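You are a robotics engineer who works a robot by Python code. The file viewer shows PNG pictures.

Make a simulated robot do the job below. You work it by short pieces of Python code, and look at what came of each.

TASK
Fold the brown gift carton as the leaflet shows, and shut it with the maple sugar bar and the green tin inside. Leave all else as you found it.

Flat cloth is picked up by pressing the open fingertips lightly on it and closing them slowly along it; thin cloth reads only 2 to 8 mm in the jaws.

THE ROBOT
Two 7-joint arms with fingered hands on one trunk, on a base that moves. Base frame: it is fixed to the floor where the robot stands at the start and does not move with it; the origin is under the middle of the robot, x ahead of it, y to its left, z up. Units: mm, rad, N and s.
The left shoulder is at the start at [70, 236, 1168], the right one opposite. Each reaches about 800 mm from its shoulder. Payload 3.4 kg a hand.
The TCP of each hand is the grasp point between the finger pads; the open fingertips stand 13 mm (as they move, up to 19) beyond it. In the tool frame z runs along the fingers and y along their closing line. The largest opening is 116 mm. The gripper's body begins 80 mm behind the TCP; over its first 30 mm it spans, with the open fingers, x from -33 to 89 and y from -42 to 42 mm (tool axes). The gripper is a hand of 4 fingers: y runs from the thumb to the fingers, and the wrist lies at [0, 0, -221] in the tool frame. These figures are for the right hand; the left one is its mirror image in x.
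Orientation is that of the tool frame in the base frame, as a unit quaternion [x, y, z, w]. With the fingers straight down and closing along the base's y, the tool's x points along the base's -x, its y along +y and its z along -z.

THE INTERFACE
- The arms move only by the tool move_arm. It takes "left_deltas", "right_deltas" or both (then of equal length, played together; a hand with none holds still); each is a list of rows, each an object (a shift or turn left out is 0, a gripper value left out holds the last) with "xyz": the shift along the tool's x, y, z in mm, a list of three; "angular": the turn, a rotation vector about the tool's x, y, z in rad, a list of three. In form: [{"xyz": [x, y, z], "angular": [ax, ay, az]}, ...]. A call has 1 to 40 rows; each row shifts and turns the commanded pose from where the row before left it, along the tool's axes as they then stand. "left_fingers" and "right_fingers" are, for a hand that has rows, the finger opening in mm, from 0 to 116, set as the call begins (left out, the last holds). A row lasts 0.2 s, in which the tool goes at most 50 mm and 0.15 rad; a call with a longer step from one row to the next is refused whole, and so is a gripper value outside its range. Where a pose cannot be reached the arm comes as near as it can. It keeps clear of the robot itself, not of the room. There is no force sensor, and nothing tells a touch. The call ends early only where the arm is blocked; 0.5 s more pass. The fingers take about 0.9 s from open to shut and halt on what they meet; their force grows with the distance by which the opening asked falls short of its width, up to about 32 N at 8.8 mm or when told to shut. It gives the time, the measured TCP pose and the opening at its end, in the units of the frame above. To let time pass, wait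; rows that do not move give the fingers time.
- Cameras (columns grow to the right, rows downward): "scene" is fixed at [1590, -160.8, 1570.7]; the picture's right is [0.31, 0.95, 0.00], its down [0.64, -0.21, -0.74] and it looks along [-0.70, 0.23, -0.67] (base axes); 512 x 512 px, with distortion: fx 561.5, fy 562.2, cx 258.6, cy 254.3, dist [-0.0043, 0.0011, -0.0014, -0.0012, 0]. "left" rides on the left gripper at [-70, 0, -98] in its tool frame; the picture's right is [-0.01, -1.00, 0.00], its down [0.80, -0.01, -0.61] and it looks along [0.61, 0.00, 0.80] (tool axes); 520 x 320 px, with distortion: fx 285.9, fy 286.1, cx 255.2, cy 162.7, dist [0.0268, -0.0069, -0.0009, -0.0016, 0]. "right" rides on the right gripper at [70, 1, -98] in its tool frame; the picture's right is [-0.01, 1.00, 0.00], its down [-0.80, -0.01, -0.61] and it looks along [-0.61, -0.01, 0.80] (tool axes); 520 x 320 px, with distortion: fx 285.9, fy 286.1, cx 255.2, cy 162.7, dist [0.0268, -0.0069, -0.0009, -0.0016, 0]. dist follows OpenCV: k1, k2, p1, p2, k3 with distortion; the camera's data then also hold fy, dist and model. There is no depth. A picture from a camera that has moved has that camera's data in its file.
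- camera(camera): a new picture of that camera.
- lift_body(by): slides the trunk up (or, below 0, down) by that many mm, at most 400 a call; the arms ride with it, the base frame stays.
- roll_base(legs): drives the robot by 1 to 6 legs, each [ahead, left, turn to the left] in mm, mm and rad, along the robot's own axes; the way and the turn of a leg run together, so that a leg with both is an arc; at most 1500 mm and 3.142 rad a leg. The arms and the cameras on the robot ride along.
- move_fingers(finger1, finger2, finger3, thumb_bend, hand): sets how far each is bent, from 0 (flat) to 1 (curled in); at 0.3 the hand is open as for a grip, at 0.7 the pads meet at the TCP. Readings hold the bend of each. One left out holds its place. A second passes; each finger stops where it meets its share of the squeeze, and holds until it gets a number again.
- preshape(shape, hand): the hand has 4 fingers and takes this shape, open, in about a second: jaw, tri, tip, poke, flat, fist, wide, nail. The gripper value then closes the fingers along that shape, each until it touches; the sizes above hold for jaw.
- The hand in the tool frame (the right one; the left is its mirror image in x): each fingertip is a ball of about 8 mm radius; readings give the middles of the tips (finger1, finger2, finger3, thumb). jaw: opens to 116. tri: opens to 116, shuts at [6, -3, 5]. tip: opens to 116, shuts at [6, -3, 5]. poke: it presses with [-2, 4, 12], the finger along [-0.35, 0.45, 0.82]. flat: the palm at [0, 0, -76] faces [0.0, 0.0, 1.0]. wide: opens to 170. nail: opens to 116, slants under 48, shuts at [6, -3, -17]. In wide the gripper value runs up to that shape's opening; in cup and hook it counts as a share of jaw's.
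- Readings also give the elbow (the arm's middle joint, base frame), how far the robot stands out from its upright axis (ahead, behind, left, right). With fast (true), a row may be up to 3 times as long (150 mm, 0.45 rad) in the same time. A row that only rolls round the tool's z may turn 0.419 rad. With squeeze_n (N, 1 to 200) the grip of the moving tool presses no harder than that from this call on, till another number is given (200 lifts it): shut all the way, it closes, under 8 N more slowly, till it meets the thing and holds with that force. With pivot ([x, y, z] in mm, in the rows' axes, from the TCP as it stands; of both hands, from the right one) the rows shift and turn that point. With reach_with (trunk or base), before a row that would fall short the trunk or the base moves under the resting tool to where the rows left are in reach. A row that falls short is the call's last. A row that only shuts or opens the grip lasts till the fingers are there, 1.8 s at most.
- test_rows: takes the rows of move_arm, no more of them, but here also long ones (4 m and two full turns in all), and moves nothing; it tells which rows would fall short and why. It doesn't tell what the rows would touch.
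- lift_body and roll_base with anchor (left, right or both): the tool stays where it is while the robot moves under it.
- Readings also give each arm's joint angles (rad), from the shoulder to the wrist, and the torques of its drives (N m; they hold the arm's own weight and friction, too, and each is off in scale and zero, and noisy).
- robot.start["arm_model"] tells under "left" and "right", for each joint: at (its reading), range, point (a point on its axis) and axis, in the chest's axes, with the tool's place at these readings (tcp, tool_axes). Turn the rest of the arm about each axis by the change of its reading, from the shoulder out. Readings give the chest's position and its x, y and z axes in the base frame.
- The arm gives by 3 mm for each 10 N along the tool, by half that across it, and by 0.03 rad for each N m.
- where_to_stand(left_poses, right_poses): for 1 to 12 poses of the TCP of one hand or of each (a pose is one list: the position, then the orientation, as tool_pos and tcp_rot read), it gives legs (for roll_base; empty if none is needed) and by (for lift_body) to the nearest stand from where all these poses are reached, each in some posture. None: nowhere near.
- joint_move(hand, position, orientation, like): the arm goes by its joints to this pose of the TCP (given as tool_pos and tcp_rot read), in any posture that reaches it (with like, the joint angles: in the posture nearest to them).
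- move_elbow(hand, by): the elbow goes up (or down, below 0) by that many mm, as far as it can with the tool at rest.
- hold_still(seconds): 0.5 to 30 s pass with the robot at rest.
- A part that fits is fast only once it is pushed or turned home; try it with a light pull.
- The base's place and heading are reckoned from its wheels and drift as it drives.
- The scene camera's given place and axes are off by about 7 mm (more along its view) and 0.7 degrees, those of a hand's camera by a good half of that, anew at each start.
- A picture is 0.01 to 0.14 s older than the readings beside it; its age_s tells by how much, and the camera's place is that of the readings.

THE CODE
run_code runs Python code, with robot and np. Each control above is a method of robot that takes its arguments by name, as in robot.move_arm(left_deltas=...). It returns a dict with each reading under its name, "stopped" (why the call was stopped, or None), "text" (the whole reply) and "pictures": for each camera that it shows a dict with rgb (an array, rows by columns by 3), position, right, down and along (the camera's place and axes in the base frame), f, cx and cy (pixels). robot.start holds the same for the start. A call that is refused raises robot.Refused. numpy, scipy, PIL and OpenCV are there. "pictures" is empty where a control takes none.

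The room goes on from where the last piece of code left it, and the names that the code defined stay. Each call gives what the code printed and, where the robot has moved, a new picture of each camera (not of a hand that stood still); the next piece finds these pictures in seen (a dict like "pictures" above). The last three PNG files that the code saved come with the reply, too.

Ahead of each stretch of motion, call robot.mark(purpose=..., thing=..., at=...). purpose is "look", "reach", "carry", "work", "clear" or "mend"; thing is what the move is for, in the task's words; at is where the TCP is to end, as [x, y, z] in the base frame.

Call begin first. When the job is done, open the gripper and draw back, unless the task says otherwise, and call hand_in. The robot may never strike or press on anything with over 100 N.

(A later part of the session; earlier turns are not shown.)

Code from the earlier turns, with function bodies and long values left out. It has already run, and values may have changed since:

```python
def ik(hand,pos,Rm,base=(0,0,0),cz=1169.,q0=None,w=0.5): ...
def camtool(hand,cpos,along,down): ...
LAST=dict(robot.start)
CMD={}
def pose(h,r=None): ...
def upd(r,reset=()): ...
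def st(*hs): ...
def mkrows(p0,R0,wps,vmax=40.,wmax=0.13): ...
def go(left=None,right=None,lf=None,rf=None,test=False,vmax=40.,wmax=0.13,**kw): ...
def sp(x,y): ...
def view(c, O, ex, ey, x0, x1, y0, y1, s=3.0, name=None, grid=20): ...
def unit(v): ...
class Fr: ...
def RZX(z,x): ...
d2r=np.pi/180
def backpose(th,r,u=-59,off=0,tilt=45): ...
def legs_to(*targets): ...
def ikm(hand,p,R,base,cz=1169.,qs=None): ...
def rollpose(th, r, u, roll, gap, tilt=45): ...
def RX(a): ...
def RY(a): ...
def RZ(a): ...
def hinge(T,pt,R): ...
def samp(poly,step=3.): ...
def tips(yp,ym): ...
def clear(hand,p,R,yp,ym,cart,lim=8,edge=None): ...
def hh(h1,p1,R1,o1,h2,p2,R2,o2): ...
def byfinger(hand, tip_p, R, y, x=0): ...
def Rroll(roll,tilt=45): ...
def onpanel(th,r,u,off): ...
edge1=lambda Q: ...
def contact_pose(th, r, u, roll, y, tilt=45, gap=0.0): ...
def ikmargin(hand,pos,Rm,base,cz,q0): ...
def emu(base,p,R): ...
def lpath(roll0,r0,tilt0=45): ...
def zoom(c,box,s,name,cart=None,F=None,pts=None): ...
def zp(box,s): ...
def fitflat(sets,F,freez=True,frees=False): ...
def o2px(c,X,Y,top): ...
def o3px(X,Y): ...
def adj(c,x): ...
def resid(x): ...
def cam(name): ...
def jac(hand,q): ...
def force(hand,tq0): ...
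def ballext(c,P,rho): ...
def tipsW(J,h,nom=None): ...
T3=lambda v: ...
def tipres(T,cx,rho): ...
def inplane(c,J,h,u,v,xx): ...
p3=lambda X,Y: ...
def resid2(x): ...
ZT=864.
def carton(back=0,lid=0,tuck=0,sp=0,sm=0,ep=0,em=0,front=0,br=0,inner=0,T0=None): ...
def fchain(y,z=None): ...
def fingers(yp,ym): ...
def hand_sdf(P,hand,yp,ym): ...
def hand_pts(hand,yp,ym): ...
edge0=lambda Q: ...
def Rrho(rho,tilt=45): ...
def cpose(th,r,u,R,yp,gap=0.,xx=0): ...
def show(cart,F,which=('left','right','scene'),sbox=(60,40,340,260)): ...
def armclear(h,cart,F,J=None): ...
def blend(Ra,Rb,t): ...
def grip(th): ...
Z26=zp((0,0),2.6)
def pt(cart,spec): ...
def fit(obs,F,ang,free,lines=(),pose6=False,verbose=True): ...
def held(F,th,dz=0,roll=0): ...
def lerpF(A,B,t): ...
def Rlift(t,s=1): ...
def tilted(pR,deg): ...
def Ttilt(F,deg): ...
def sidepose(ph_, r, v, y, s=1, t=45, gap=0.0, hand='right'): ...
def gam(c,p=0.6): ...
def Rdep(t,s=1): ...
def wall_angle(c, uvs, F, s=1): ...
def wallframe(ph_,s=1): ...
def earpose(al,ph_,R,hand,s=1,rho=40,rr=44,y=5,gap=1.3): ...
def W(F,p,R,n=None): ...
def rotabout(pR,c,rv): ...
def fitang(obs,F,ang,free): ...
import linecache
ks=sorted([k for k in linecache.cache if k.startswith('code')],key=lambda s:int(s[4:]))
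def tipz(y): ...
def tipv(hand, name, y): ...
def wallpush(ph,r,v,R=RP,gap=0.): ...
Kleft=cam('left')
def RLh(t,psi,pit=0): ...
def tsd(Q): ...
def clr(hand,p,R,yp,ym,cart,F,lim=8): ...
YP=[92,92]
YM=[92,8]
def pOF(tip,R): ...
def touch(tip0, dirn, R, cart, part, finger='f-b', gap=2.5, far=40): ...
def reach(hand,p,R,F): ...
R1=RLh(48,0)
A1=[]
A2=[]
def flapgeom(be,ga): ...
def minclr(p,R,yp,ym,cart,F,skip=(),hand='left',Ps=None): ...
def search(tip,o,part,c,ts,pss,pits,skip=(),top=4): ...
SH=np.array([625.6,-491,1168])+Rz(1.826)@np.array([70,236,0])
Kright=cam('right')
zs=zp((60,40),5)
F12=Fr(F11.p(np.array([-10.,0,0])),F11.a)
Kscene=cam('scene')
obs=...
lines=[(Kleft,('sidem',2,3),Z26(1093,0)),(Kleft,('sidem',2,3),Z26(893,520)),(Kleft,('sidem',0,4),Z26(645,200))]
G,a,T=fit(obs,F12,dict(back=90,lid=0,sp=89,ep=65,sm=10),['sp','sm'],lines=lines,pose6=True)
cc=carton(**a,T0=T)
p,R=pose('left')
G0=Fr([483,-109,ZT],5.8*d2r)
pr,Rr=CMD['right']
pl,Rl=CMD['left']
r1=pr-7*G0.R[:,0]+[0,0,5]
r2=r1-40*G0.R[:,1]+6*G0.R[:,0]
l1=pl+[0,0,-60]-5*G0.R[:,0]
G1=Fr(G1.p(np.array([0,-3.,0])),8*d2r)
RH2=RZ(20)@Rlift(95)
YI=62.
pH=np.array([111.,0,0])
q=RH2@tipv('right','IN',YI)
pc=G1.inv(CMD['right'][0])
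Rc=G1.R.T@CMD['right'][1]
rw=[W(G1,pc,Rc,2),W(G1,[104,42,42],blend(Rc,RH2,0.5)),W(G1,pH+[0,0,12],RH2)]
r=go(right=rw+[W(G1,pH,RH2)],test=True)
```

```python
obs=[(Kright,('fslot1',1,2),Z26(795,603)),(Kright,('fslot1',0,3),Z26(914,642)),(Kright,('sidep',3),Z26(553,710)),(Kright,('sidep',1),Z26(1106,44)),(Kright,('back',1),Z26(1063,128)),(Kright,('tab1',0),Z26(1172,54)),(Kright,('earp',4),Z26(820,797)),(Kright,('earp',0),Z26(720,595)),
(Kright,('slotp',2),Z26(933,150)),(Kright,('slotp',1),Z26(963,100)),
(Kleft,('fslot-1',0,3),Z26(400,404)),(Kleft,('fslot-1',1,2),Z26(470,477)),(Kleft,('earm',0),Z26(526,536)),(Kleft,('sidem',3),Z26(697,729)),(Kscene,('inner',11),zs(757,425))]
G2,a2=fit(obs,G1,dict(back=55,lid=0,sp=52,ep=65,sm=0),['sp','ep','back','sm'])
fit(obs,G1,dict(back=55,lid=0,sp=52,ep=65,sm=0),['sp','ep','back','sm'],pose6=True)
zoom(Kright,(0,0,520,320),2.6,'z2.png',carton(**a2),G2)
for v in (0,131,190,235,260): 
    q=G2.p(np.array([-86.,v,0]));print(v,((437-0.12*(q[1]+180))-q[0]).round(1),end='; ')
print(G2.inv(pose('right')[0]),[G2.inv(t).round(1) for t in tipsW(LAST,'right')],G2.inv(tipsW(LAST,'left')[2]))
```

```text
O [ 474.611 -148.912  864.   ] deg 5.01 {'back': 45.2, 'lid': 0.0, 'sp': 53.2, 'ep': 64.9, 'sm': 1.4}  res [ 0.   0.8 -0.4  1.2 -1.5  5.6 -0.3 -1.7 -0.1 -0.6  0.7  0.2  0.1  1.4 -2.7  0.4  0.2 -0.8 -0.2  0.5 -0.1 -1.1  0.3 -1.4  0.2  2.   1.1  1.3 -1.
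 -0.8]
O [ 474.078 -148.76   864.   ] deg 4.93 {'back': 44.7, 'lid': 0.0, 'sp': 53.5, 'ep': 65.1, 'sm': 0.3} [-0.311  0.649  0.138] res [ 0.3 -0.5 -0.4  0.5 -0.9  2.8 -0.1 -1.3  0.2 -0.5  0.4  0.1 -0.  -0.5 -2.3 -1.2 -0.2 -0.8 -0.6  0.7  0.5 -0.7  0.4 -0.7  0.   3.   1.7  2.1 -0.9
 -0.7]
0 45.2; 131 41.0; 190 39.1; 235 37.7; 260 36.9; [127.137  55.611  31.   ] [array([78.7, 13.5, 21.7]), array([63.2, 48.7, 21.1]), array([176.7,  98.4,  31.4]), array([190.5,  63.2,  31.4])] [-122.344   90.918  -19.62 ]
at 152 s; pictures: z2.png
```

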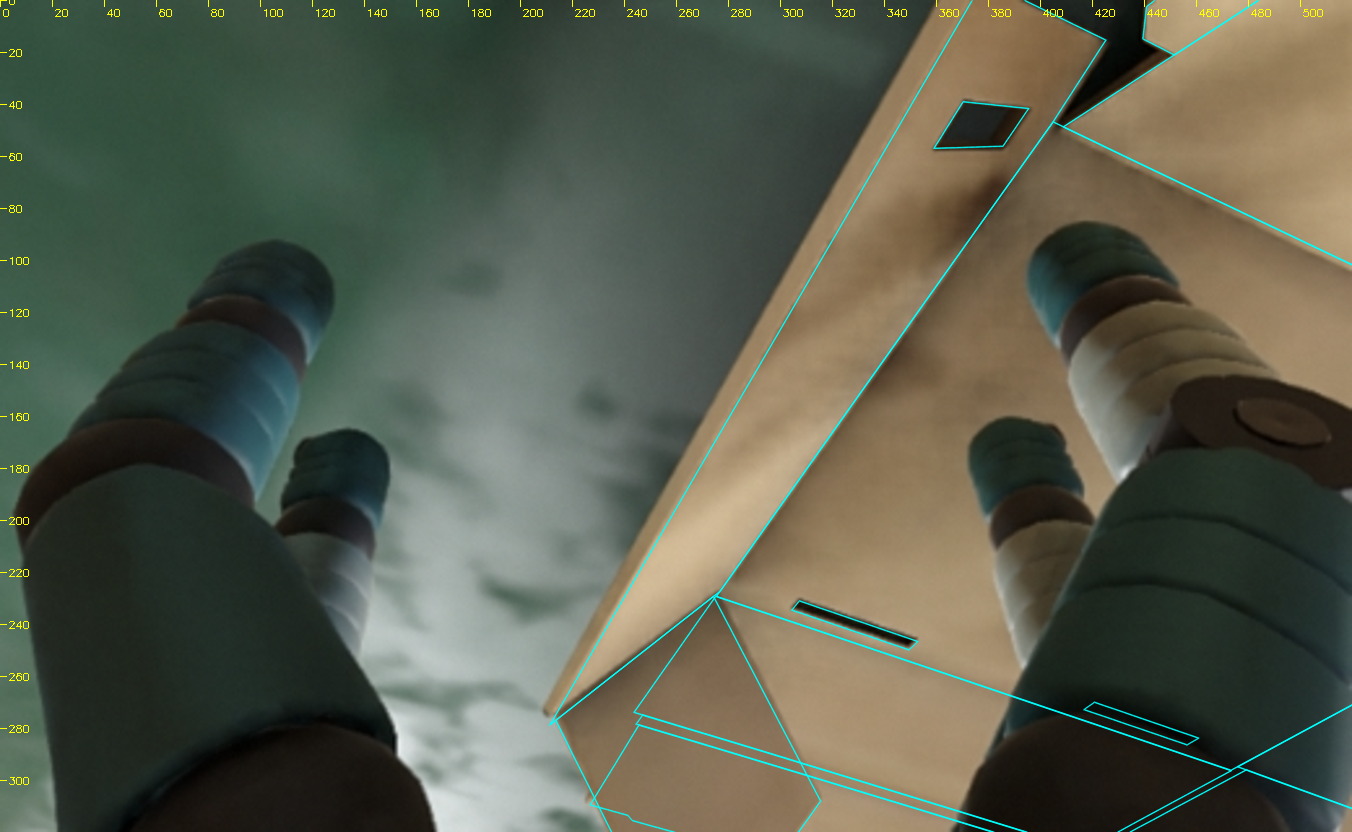

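```python
tqR=np.array(LAST['right_joint torques'])
robot.mark(purpose='reach',thing='carton floor, to hold it down',at=[float(x) for x in G2.p(pH)])
go(right=[W(G2,pH+[0,0,6],RH2,2),W(G2,pH+[0,0,-7],RH2,2)],left=[W(G2,A1[0][0]+[0,0,-3],R1,2)]);st();print(force('right',tqR),LAST['right_fingertips'])
print([G2.inv(t).round(1) for t in tipsW(LAST,'right')],armclear('right',carton(back=92),G2))
show(carton(**a2),G2,('right',))
```

```text
left pos [335.3 -82.9 857.9] err [ 1.74  -2.922 -0.181] rot err [-0.002  0.001 -0.   ] w 168.2 
   q [0.745, 0.899, -0.895, 1.461, -1.206, 1.339, 1.679] tq [10.64, 3.42, 5.56, 3.04, 0.62, -0.06, 0.13]
right pos [580.  -86.3 878.6] err [-0.656  1.282  3.066] rot err [-0.002  0.019  0.005] w 108.1 
   q [1.257, 0.48, -1.461, 1.885, -1.881, 1.682, 2.763] tq [8.67, -0.03, 2.47, 0.99, -0.11, -0.18, -0.07]
base [625.6, -491.0, 1.826] chest [623.8, -491.8, 1169.0] t 154.2
[1.015 0.053 9.329] [[18.9, 62.2, 5.0], [-18.7, 62.1, 4.6], [-19.9, -62.2, 5.1], [17.9, -61.1, 4.9]]
[array([59.1, 14.1,  5.2]), array([46.1, 49.4,  5.8]), array([162.1,  93.4,  14. ]), array([174.2,  57.6,  13.8])] 6.488635965769653
at 154 s; pictures: scene, right, left, zright.png
```

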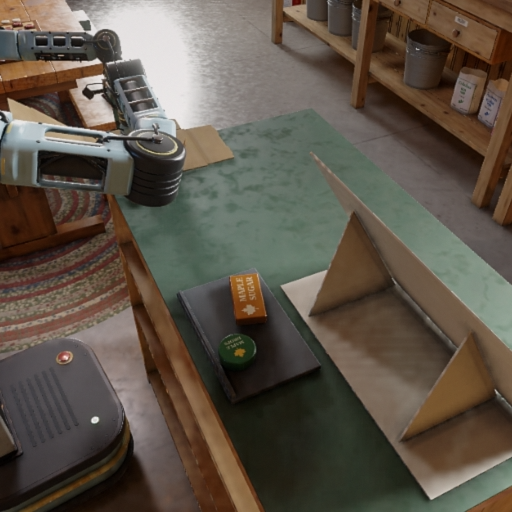

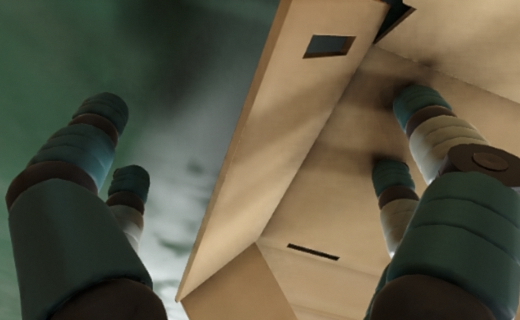

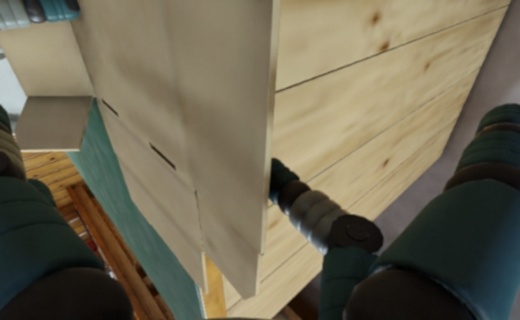

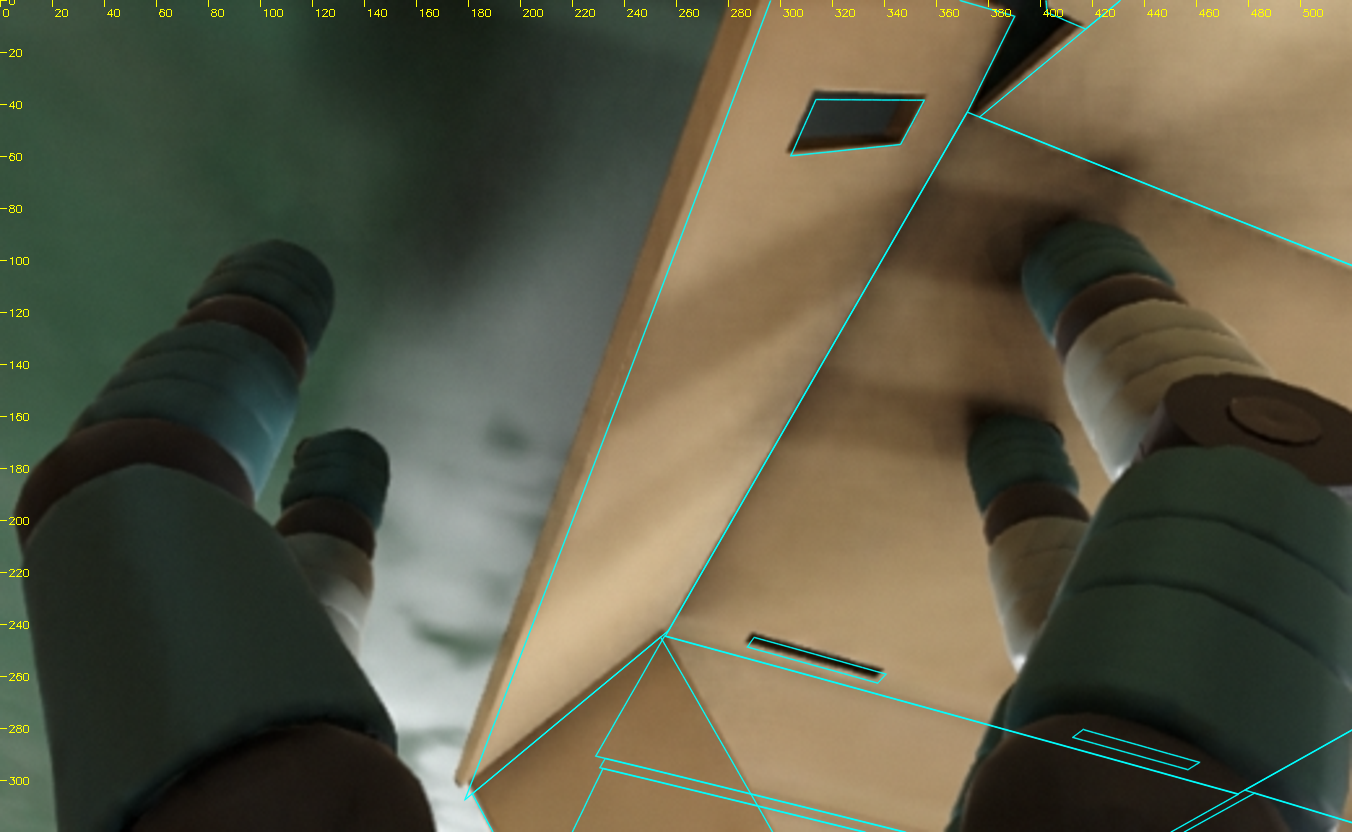

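```python
ax=RH2[:,0]@G2.R.T
c0=G2.p(np.array([53,31,6.]))
cand=[rotabout((CMD['right'][0]+[0,0,-3],CMD['right'][1]),c0,ax*s*1.8*d2r) for s in(1,-1)]
pH2=max(cand,key=lambda x:x[0][2]);print(pH2[0]-CMD['right'][0])
p80=0.5*(A1[3][0]+A1[4][0])
robot.mark(purpose='work',thing='carton left side wall',at=[float(x) for x in G2.p(p80)])
go(right=[(*pH2,1)],left=[W(G2,A1[0][0],R1,1),W(G2,A1[1][0],R1,2),W(G2,A1[2][0],R1,2),W(G2,A1[3][0],R1,1),W(G2,p80,R1,1)]);st();print(force('right',tqR),LAST['right_fingertips'],LAST['left_fingertips'])
show(carton(**{**a2,'sm':80}),G2,('left','right'))
```

```text
[-0.1   -0.047 -1.066]
left pos [366.1 -78.  914.6] err [-0.034 -0.88   0.329] rot err [-0.003  0.001  0.003] w 168.2 
   q [0.787, 0.897, -0.843, 1.611, -1.232, 1.363, 1.873] tq [9.49, 2.86, 5.43, 4.07, 0.93, -0.27, 0.08]
right pos [580.6 -86.7 880.6] err [0.044 0.928 6.132] rot err [-0.012  0.031  0.004] w 107.5 
   q [1.26, 0.468, -1.468, 1.873, -1.883, 1.693, 2.765] tq [7.57, -1.27, 0.97, 0.74, 0.12, -0.08, -0.08]
base [625.6, -490.9, 1.826] chest [623.9, -491.0, 1172.1] t 156.3
[ 0.811  1.351 12.156] [[18.9, 62.2, 5.0], [-18.7, 62.1, 4.6], [-19.9, -62.2, 5.1], [17.9, -61.1, 4.9]] [[-19.0, 92.6, -11.7], [19.0, 92.0, -10.9], [18.7, -7.9, 3.4], [-18.2, -92.1, -11.0]]
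at 157 s; pictures: scene, left, zleft.png, zright.png
```

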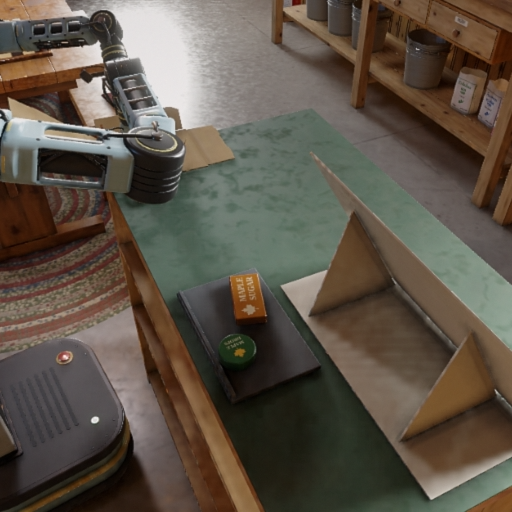

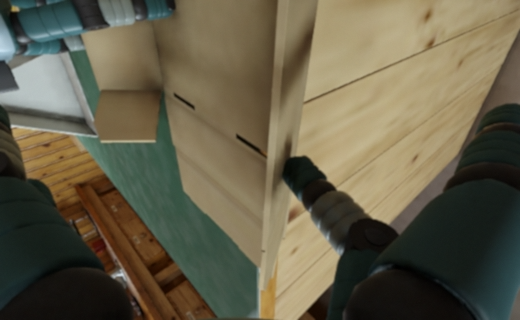

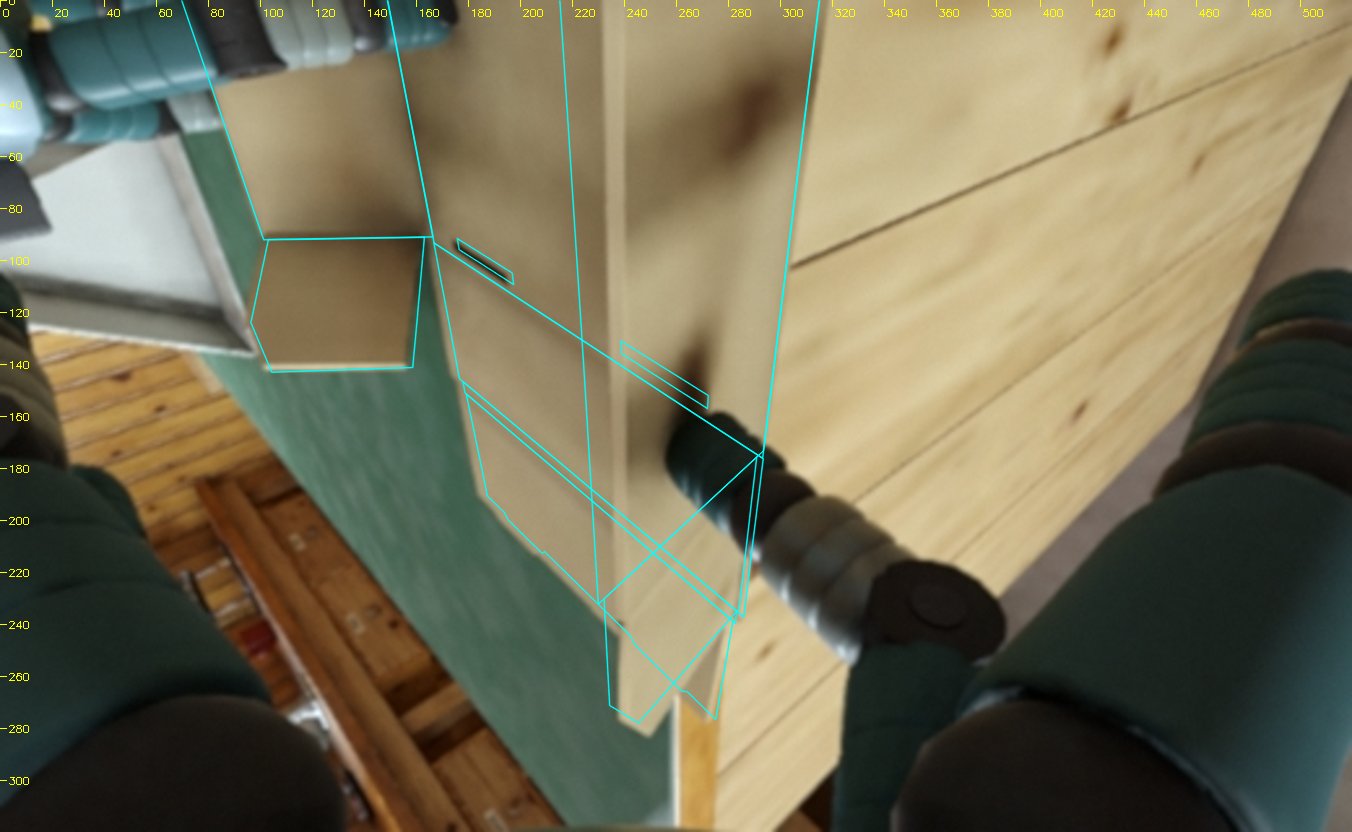

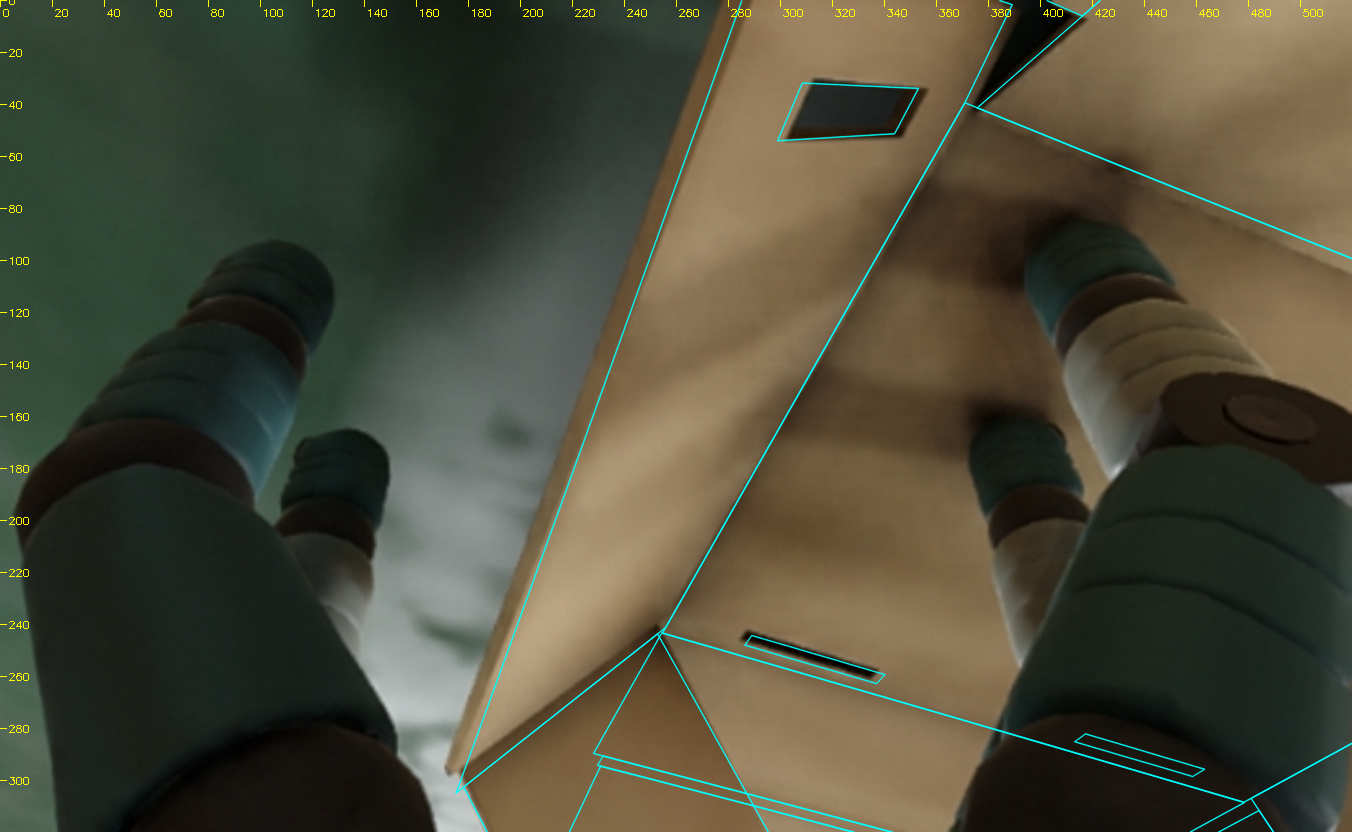

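```python
al,ph=106,50;R=RLh(35,-18);rh,nh=wallframe(ph,-1);a=al*d2r;vh=np.array([0,1.,0]);e=np.cos(a)*vh+np.sin(a)*nh;out=np.sin(a)*vh-np.cos(a)*nh
c=carton(back=45,sp=53,ep=65,sm=ph,em=al);p,off=touch(np.array([-85.8,131,0])+38*rh+38*e,out,R,c,'earm');print(p,off,clr('left',p,R,YP,YM,c,G2))
A2=A2[:5]+[(p,R)]
lw=[W(G2,A1[4][0]+[1,0,0],R1,1),W(G2,A1[3][0]+[-3,30,-3],R1,1),W(G2,A2[0][0]+[-5,0,-2],A2[0][1],2)]+[W(G2,p,R) for p,R in A2[1:]]
r=go(left=lw,test=True)
if 'every row' in r['text']:
    robot.mark(purpose='work',thing='left ear of the carton',at=[float(x) for x in G2.p(A2[-1][0])])
    go(left=lw);st('left');print(LAST['left_fingertips'])
    show(carton(**{**a2,'sm':50,'em':100}),G2,('left','scene'))
```

```text
[-82.735 111.006  63.4  ] 10.0 OF/earm 2.1
9 rows: every row is in reach
left fingertips at the last pose, as now bent (base frame): [[447.0, -81.0, 990.0], [455.0, -44.0, 990.0], [374.0, -25.0, 907.0], [300.0, -46.0, 884.0]]
left pos [384.5 -47.7 929.9] err [ 2.011 -2.137  2.5  ] rot err [ 0.     0.005 -0.004] w 168.2 
   q [1.086, 0.637, -1.011, 1.374, -1.398, 1.639, 1.749] tq [12.94, 1.02, 5.17, 3.18, 0.73, 0.2, 0.12]
base [625.6, -490.9, 1.826] chest [625.0, -490.5, 1171.0] t 159.1
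[[-19.0, 92.6, -11.7], [19.0, 92.0, -10.9], [18.6, -20.6, 10.1], [-18.2, -92.1, -11.0]]
at 159 s; pictures: scene, left, zleft.png, zscene.png
```

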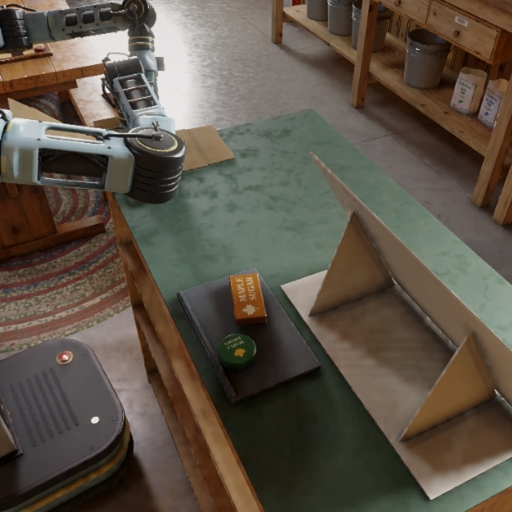

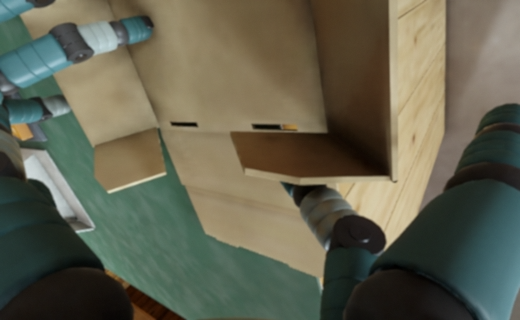

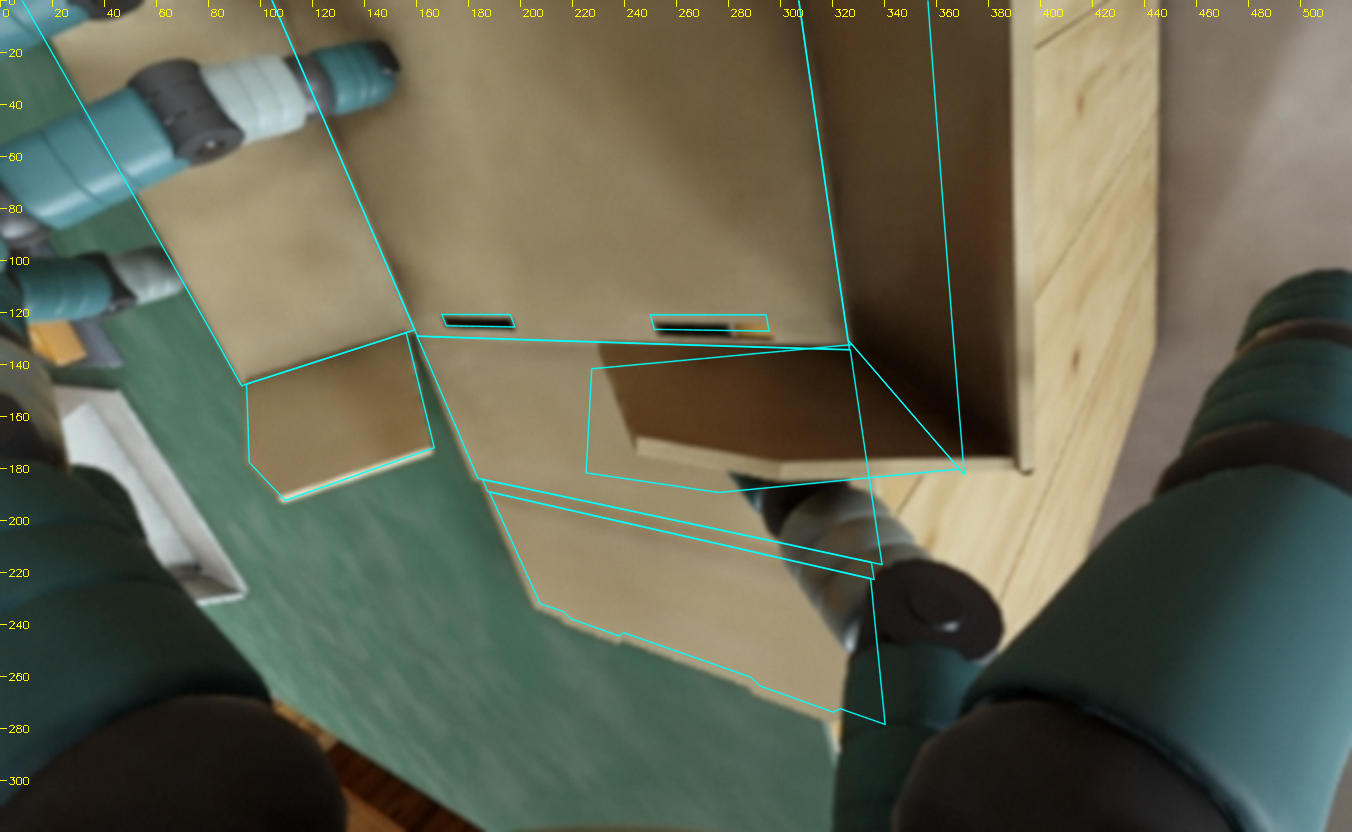

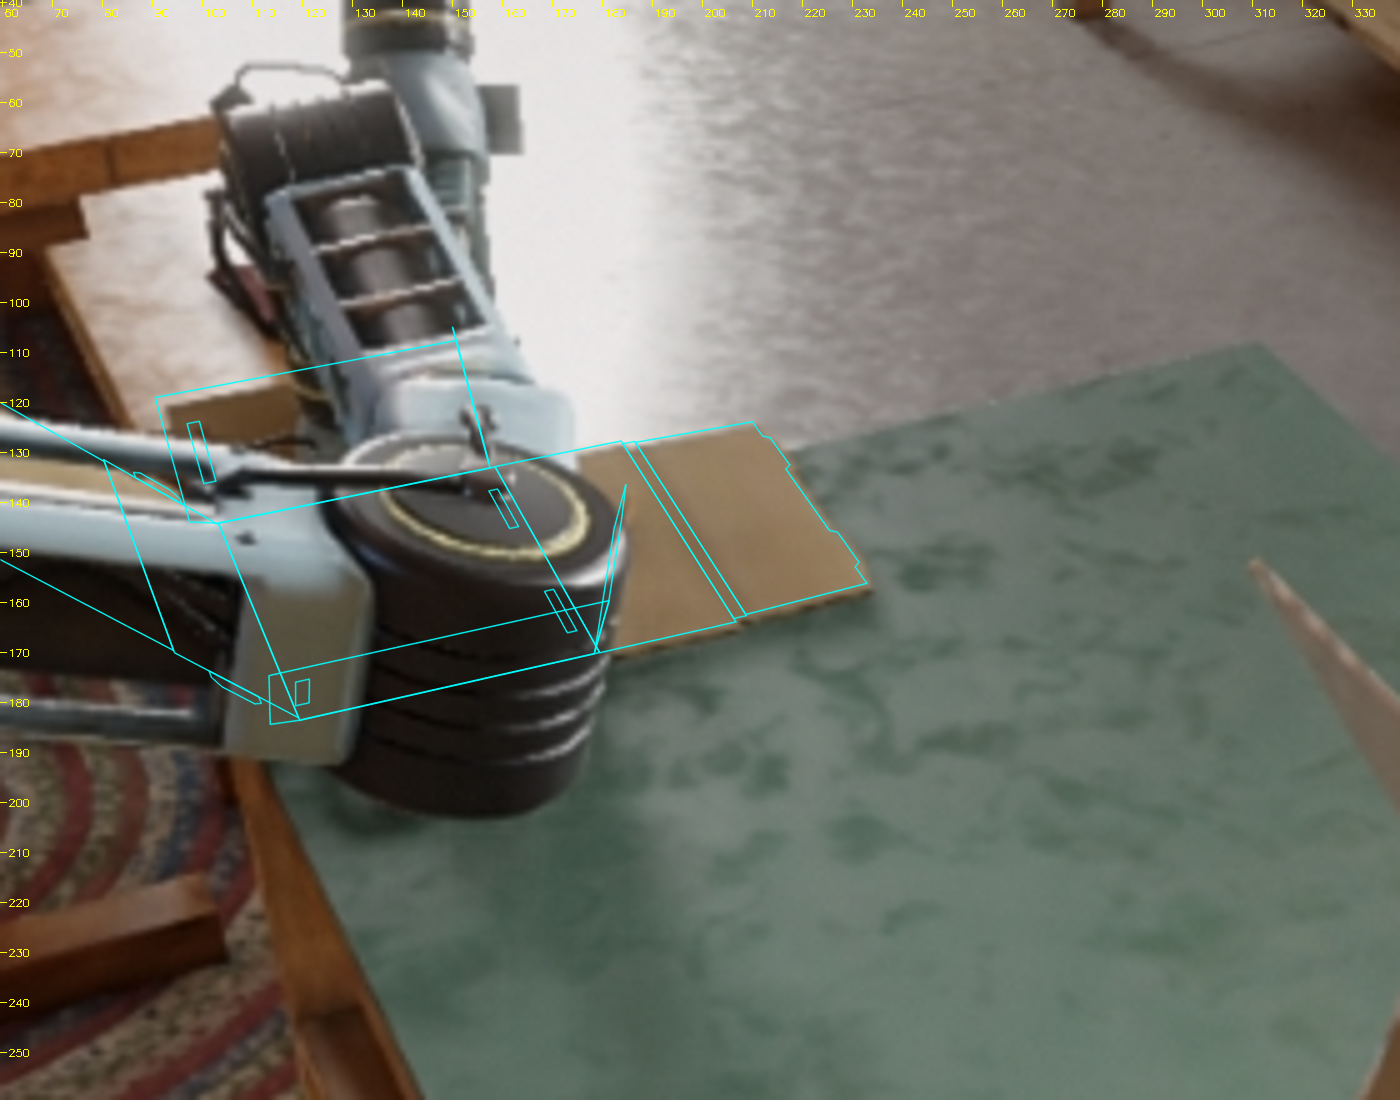

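```python
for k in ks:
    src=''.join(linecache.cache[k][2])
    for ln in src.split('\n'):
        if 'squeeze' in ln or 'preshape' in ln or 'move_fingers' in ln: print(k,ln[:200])
print(LAST['left_bend'],LAST['text'][:1500])
```

```text
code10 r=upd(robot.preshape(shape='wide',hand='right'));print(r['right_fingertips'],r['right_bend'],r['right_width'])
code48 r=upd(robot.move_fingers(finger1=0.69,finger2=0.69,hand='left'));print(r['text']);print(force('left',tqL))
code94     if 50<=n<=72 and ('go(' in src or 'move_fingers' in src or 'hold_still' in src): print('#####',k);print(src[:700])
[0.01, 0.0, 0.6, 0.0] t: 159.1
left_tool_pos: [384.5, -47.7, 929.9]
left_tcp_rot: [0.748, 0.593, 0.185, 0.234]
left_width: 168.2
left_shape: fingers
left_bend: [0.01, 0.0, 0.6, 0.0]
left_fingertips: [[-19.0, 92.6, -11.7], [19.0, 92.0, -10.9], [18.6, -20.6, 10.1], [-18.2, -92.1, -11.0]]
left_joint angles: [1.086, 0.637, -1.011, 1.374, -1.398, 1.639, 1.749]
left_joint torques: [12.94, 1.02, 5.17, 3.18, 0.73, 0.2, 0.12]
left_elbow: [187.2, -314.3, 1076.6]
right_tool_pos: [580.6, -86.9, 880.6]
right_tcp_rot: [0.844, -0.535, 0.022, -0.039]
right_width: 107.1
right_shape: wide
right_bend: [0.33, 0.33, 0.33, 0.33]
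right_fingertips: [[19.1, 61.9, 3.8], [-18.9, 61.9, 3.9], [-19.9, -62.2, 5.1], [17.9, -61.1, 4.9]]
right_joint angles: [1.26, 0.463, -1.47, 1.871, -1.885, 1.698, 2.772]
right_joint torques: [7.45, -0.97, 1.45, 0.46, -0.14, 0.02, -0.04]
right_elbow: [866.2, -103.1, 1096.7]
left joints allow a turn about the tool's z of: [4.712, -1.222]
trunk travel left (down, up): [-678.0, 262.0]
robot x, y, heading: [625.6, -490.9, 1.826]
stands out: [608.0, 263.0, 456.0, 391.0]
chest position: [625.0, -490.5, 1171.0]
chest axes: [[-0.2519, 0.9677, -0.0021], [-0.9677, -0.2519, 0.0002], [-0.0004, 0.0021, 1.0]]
at 159 s; pictures: none, as the robot has not moved
```

```python
obs=[(Kleft,('earm',1),Z26(1011,458)),(Kleft,('earm',2),Z26(783,461)),(Kleft,('earm',3),Z26(637,437)),(Kleft,('earm',4),Z26(598,344)),(Kleft,('fslot1',1,2),Z26(445,323)),(Kleft,('fslot1',0,3),Z26(515,324)),(Kleft,('fslot-1',0,3),Z26(654,327)),(Kleft,('fslot-1',1,2),Z26(772,330)),(Kleft,('inner',2),Z26(535,605)),(Kscene,('inner',2),zs(872,590)),(Kscene,('inner',11),zs(755,423))]
G3,a3=fit(obs,G2,dict(back=45,sp=53,ep=65,sm=45,em=100),['sm','em'])
b3=dict(back=45,sp=53,ep=65,sm=46,em=56)
FP=[((-80,178,54),38,-8,0,0),((-100,215,38),42,-3,0,0),((-108,230,-14),45,0,0,0),((-68,231,-14),45,0,0,0),
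((-68,231,25),45,0,11,9),((-68,218,56),45,0,30,25),((-68,196,78),45,0,42,42),((-68,173,89),45,0,52,56),((-68,147,93),45,-3,64,70),((-68,133,93),45,-6,70,76)]
LP=[]
for tip,t,ps,be,ga in FP:
    R=RLh(t,ps);p=pOF(tip,R);LP.append((p,R));c=carton(**{**b3,'em':max(56,be+12),'ep':max(65,be+12)},front=be,br=ga/2,inner=ga/2)
    print(tip,clr('left',p,R,YP,YM,c,G3,10),reach('left',p,R,G3),np.linalg.norm(G3.p(p-221*R[:,2])-SH).round())
go(left=[G3(*x) for x in LP],test=True);
```

```text
O [ 474.293 -147.646  864.   ] deg 4.96 {'back': 45.0, 'sp': 53.0, 'ep': 65.0, 'sm': 41.9, 'em': 109.5}  res [ 0.6  1.1  1.1  1.2 -1.4 -0.5 -0.9 -0.3 -0.  -0.1 -0.5 -0.  -0.3 -0.4 -1.4 -0.9  2.2  0.1 -0.6 -1.5 -0.1 -0.5]
(-80, 178, 54) OF/earm 7.8 ik 0.0 mar 0.41 516.0
(-100, 215, 38)  ik 0.0 mar 0.44 551.0
(-108, 230, -14)  ik 0.0 mar 0.42 575.0
(-68, 231, -14) cam/sidem 0.8 cam/earm 2.5 OF/inner 2.7 ik 0.0 mar 0.54 568.0
(-68, 231, 25) OF/inner -6.4 ik 0.0 mar 0.51 558.0
(-68, 218, 56) OF/inner -1.0 ik 0.0 mar 0.51 540.0
(-68, 196, 78) OF/inner 0.5 ik 0.0 mar 0.48 516.0
(-68, 173, 89) ON/sidem 3.1 ON/earm 4.1 OF/inner 1.7 ik 0.0 mar 0.50 492.0
(-68, 147, 93) ON/sidem 4.0 OF/inner 3.3 ik 0.0 mar 0.48 475.0
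(-68, 133, 93) ON/sidem 5.7 OF/inner 3.6 ik 0.0 mar 0.46 469.0
14 rows: every row is in reach
left fingertips at the last pose, as now bent (base frame): [[455.0, -62.0, 1040.0], [455.0, -24.0, 1040.0], [390.0, -22.0, 945.0], [325.0, -58.0, 910.0]]
at 159 s; pictures: scene
```

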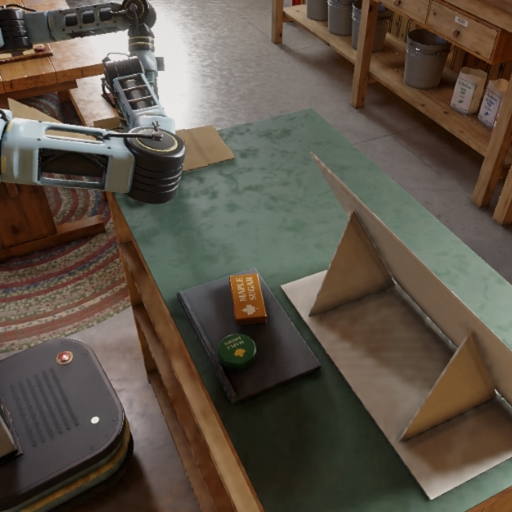

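```python
R=RLh(43,-4);LP[2]=(pOF((-106,233,-14),R),R);LP[3]=(pOF((-69,234,-14),R),R)
print(clr('left',*LP[3],YP,YM,carton(**b3),G3,10),np.linalg.norm(G3.p(LP[3][0]-221*R[:,2])-SH))
lw=[G3(*x) for x in LP[:4]]
r=go(left=lw,test=True)
if 'every row' in r['text']:
    robot.mark(purpose='reach',thing='front flap of the carton',at=[float(x) for x in lw[-1][0]])
    go(left=lw);st('left');print(LAST['left_fingertips'],LAST['left_bend'])
    show(carton(**b3),G3,('left','right'))
```

```text
cam/sidem 6.5 cam/earm 6.6 OF/inner 2.5 578.2961991036267
7 rows: left hand would fall short: row 6 (row 6: the arm is stretched; short by 8.0 mm and 0.0 rad; another posture of the arm reaches the last pose; with reach_with the robot looks for a place from which the rows are in reach)
left fingertips at the last pose, as now bent (base frame): [[450.0, 41.0, 931.0], [449.0, 79.0, 931.0], [381.0, 78.0, 838.0], [315.0, 40.0, 805.0]]
at 159 s; pictures: scene
```

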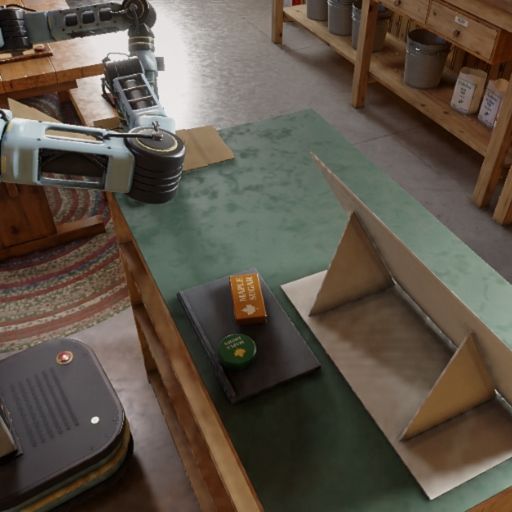

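```python
R=RLh(41,-1);LP[2]=(pOF((-99,226,-14),R),R);LP[3]=(pOF((-71,229,-14),R),R)
print(clr('left',*LP[3],YP,YM,carton(**b3),G3,10),[np.linalg.norm(G3.p(x[0]-221*R[:,2])-SH) for x in LP[2:4]])
lw=[G3(*x) for x in LP[:4]]
r=go(left=lw,test=True)
if 'every row' in r['text']:
    robot.mark(purpose='reach',thing='front flap of the carton',at=[float(x) for x in lw[-1][0]])
    go(left=lw);st('left');print(LAST['left_fingertips'],LAST['left_bend'])
    show(carton(**b3),G3,('left','right'))
```

```text
cam/sidem 4.2 cam/earm 4.0 OF/inner 2.5 [np.float64(566.2493053477588), np.float64(563.9225390754315)]
7 rows: every row is in reach
left fingertips at the last pose, as now bent (base frame): [[453.0, 39.0, 928.0], [450.0, 77.0, 928.0], [379.0, 73.0, 838.0], [314.0, 31.0, 808.0]]
left pos [389.3  55.1 863.2] err [ 1.77  -0.471  3.851] rot err [-0.001 -0.004 -0.002] w 168.2 
   q [1.134, 0.3, -1.021, 0.674, -1.422, 1.443, 1.583] tq [14.49, 0.58, 3.57, 3.94, 0.57, -0.07, 0.18]
base [625.6, -491.0, 1.826] chest [624.9, -490.5, 1171.0] t 161.0
[[-19.0, 92.6, -11.7], [19.0, 92.0, -10.9], [18.8, -20.5, 11.1], [-18.2, -92.1, -11.0]] [0.01, 0.0, 0.6, 0.0]
at 161 s; pictures: scene, left, zleft.png, zright.png
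```

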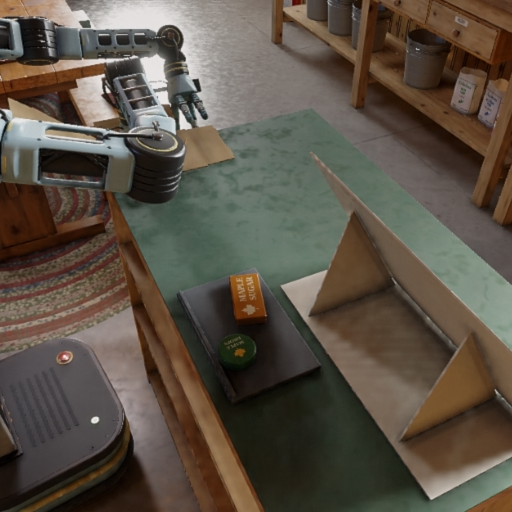

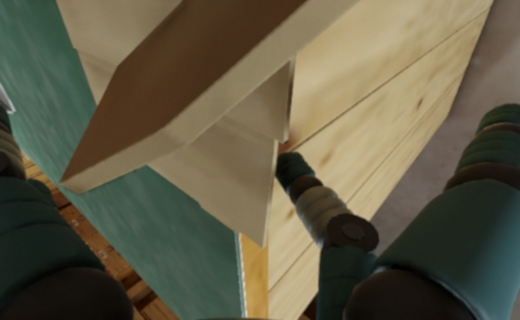

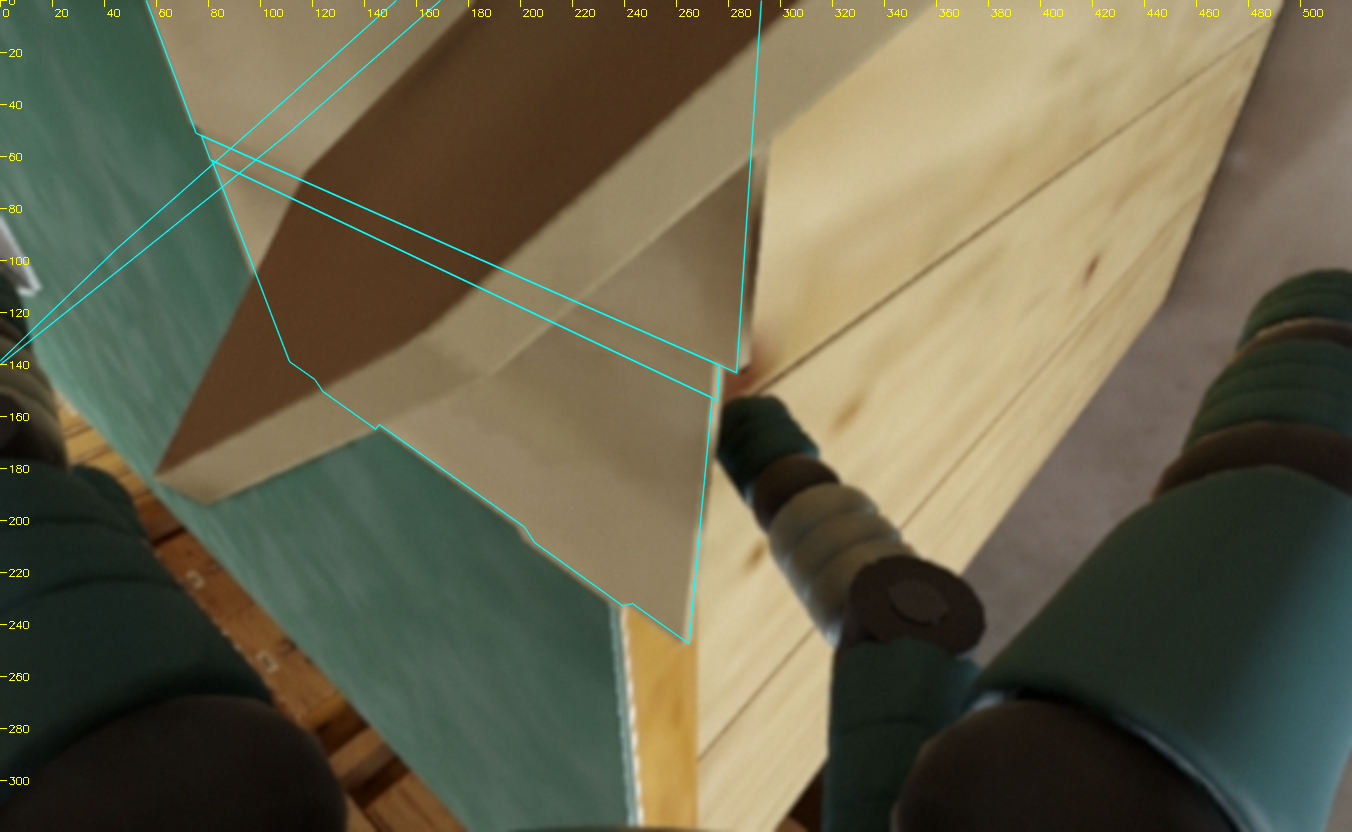

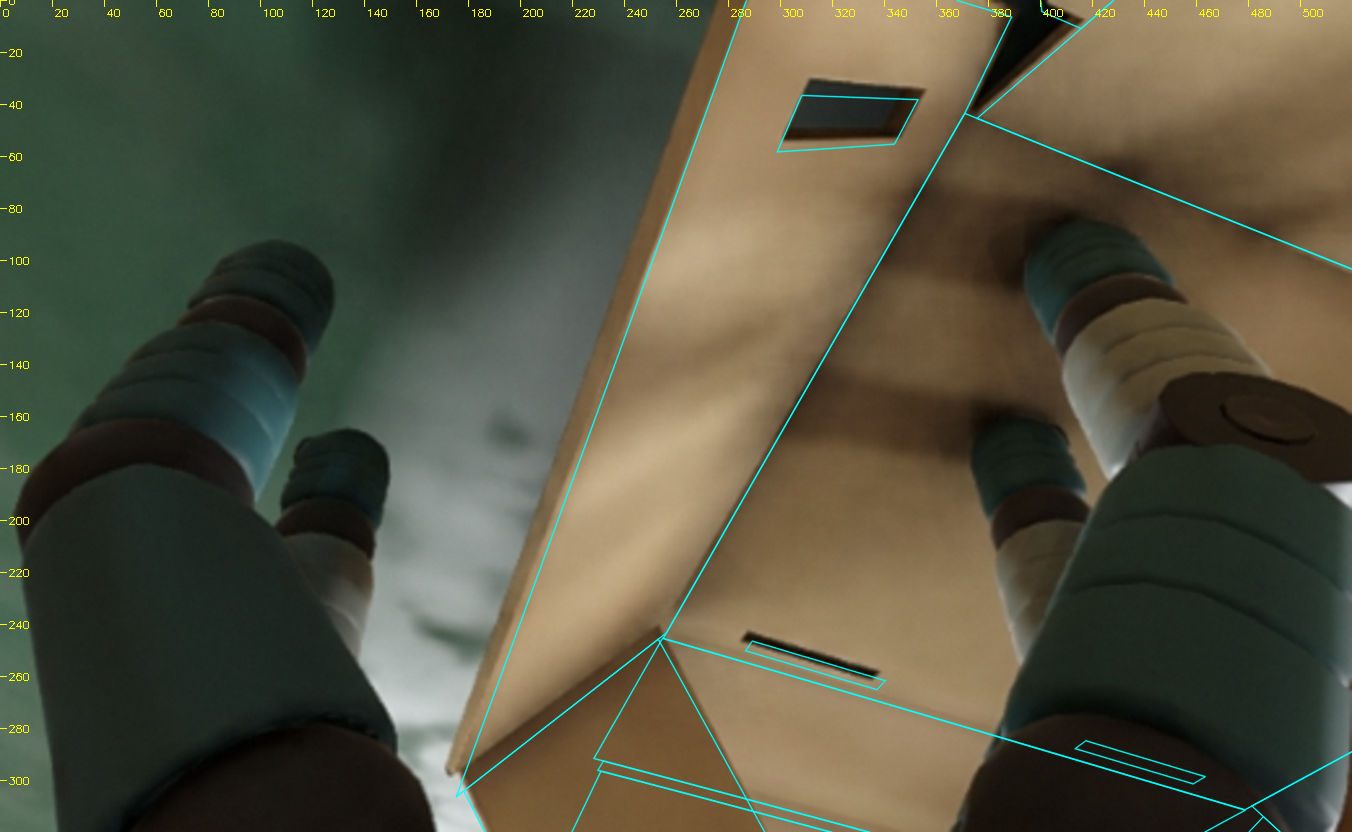

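```python
fitang([(Kleft,('earm',3),Z26(157,472)),(Kleft,('earm',2),Z26(425,335)),(Kleft,('earm',4),Z26(305,178))],G3,dict(sm=44,em=56),['sm','em'])
YM=[92,20.5]
def pOF(tip,R): return np.array(tip,float)-R@np.array(LAST['left_fingertips'][2])
FP2=[((-66,230,-8),45,0,0,0),((-66,231,22),48,0,14,11),((-66,218,56),50,0,30,25),((-66,196,78),50,0,42,42),((-66,173,88),50,0,52,56),((-66,150,92),50,-3,62,68)]
LQ=[]
for tip,t,ps,be,ga in FP2:
    R=RLh(t,ps);p=pOF(tip,R);LQ.append((p,R));c=carton(**{**b3,'sm':42,'em':max(56,be+12),'ep':max(65,be+12)},front=be,br=ga/2,inner=ga/2)
    print(tip,clr('left',p,R,YP,YM,c,G3,10),np.linalg.norm(G3.p(p-221*R[:,2])-SH).round())
lw=[(*G3(*x),k) for x,k in zip(LQ,(1,2,2,2,1,1))]
r=go(left=lw,test=True)
if 'every row' in r['text']:
    robot.mark(purpose='work',thing='front wall and inner panel of the carton',at=[float(x) for x in lw[-1][0]])
    go(left=lw);st('left');print(LAST['left_fingertips'],LAST['left_bend'])
    show(c,G3)
```

```text
{'sm': np.float64(37.2), 'em': np.float64(52.8)} [-9.3  9.4 -0.   3.  -1.1  1.4]
(-66, 230, -8) cam/earm 9.4 OF/inner -7.5 561.0
(-66, 231, 22) OF/inner -5.4 559.0
(-66, 218, 56) OF/inner -2.5 542.0
(-66, 196, 78) OF/inner 0.4 518.0
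(-66, 173, 88) ON/sidem -0.1 ON/earm -4.4 OF/inner 2.2 494.0
(-66, 150, 92) ON/sidem 2.0 OF/inner 3.3 480.0
9 rows: every row is in reach
left fingertips at the last pose, as now bent (base frame): [[454.0, -41.0, 1057.0], [452.0, -3.0, 1057.0], [397.0, -5.0, 957.0], [335.0, -44.0, 916.0]]
left pos [404.  -22.4 979.1] err [3.12  0.146 0.261] rot err [ 0.006  0.004 -0.005] w 169.9 
   q [1.025, 0.667, -0.878, 1.396, -1.236, 1.491, 1.929] tq [12.75, 0.55, 5.15, 3.95, 1.25, 0.24, 0.27]
base [625.6, -491.0, 1.826] chest [624.4, -491.2, 1170.4] t 163.5
[[-19.0, 92.6, -11.7], [19.0, 92.0, -10.9], [18.6, -21.1, 11.2], [-18.9, -92.7, -11.7]] [0.01, 0.0, 0.59, 0.0]
at 164 s; pictures: scene, left, zleft.png, zright.png, zscene.png
```

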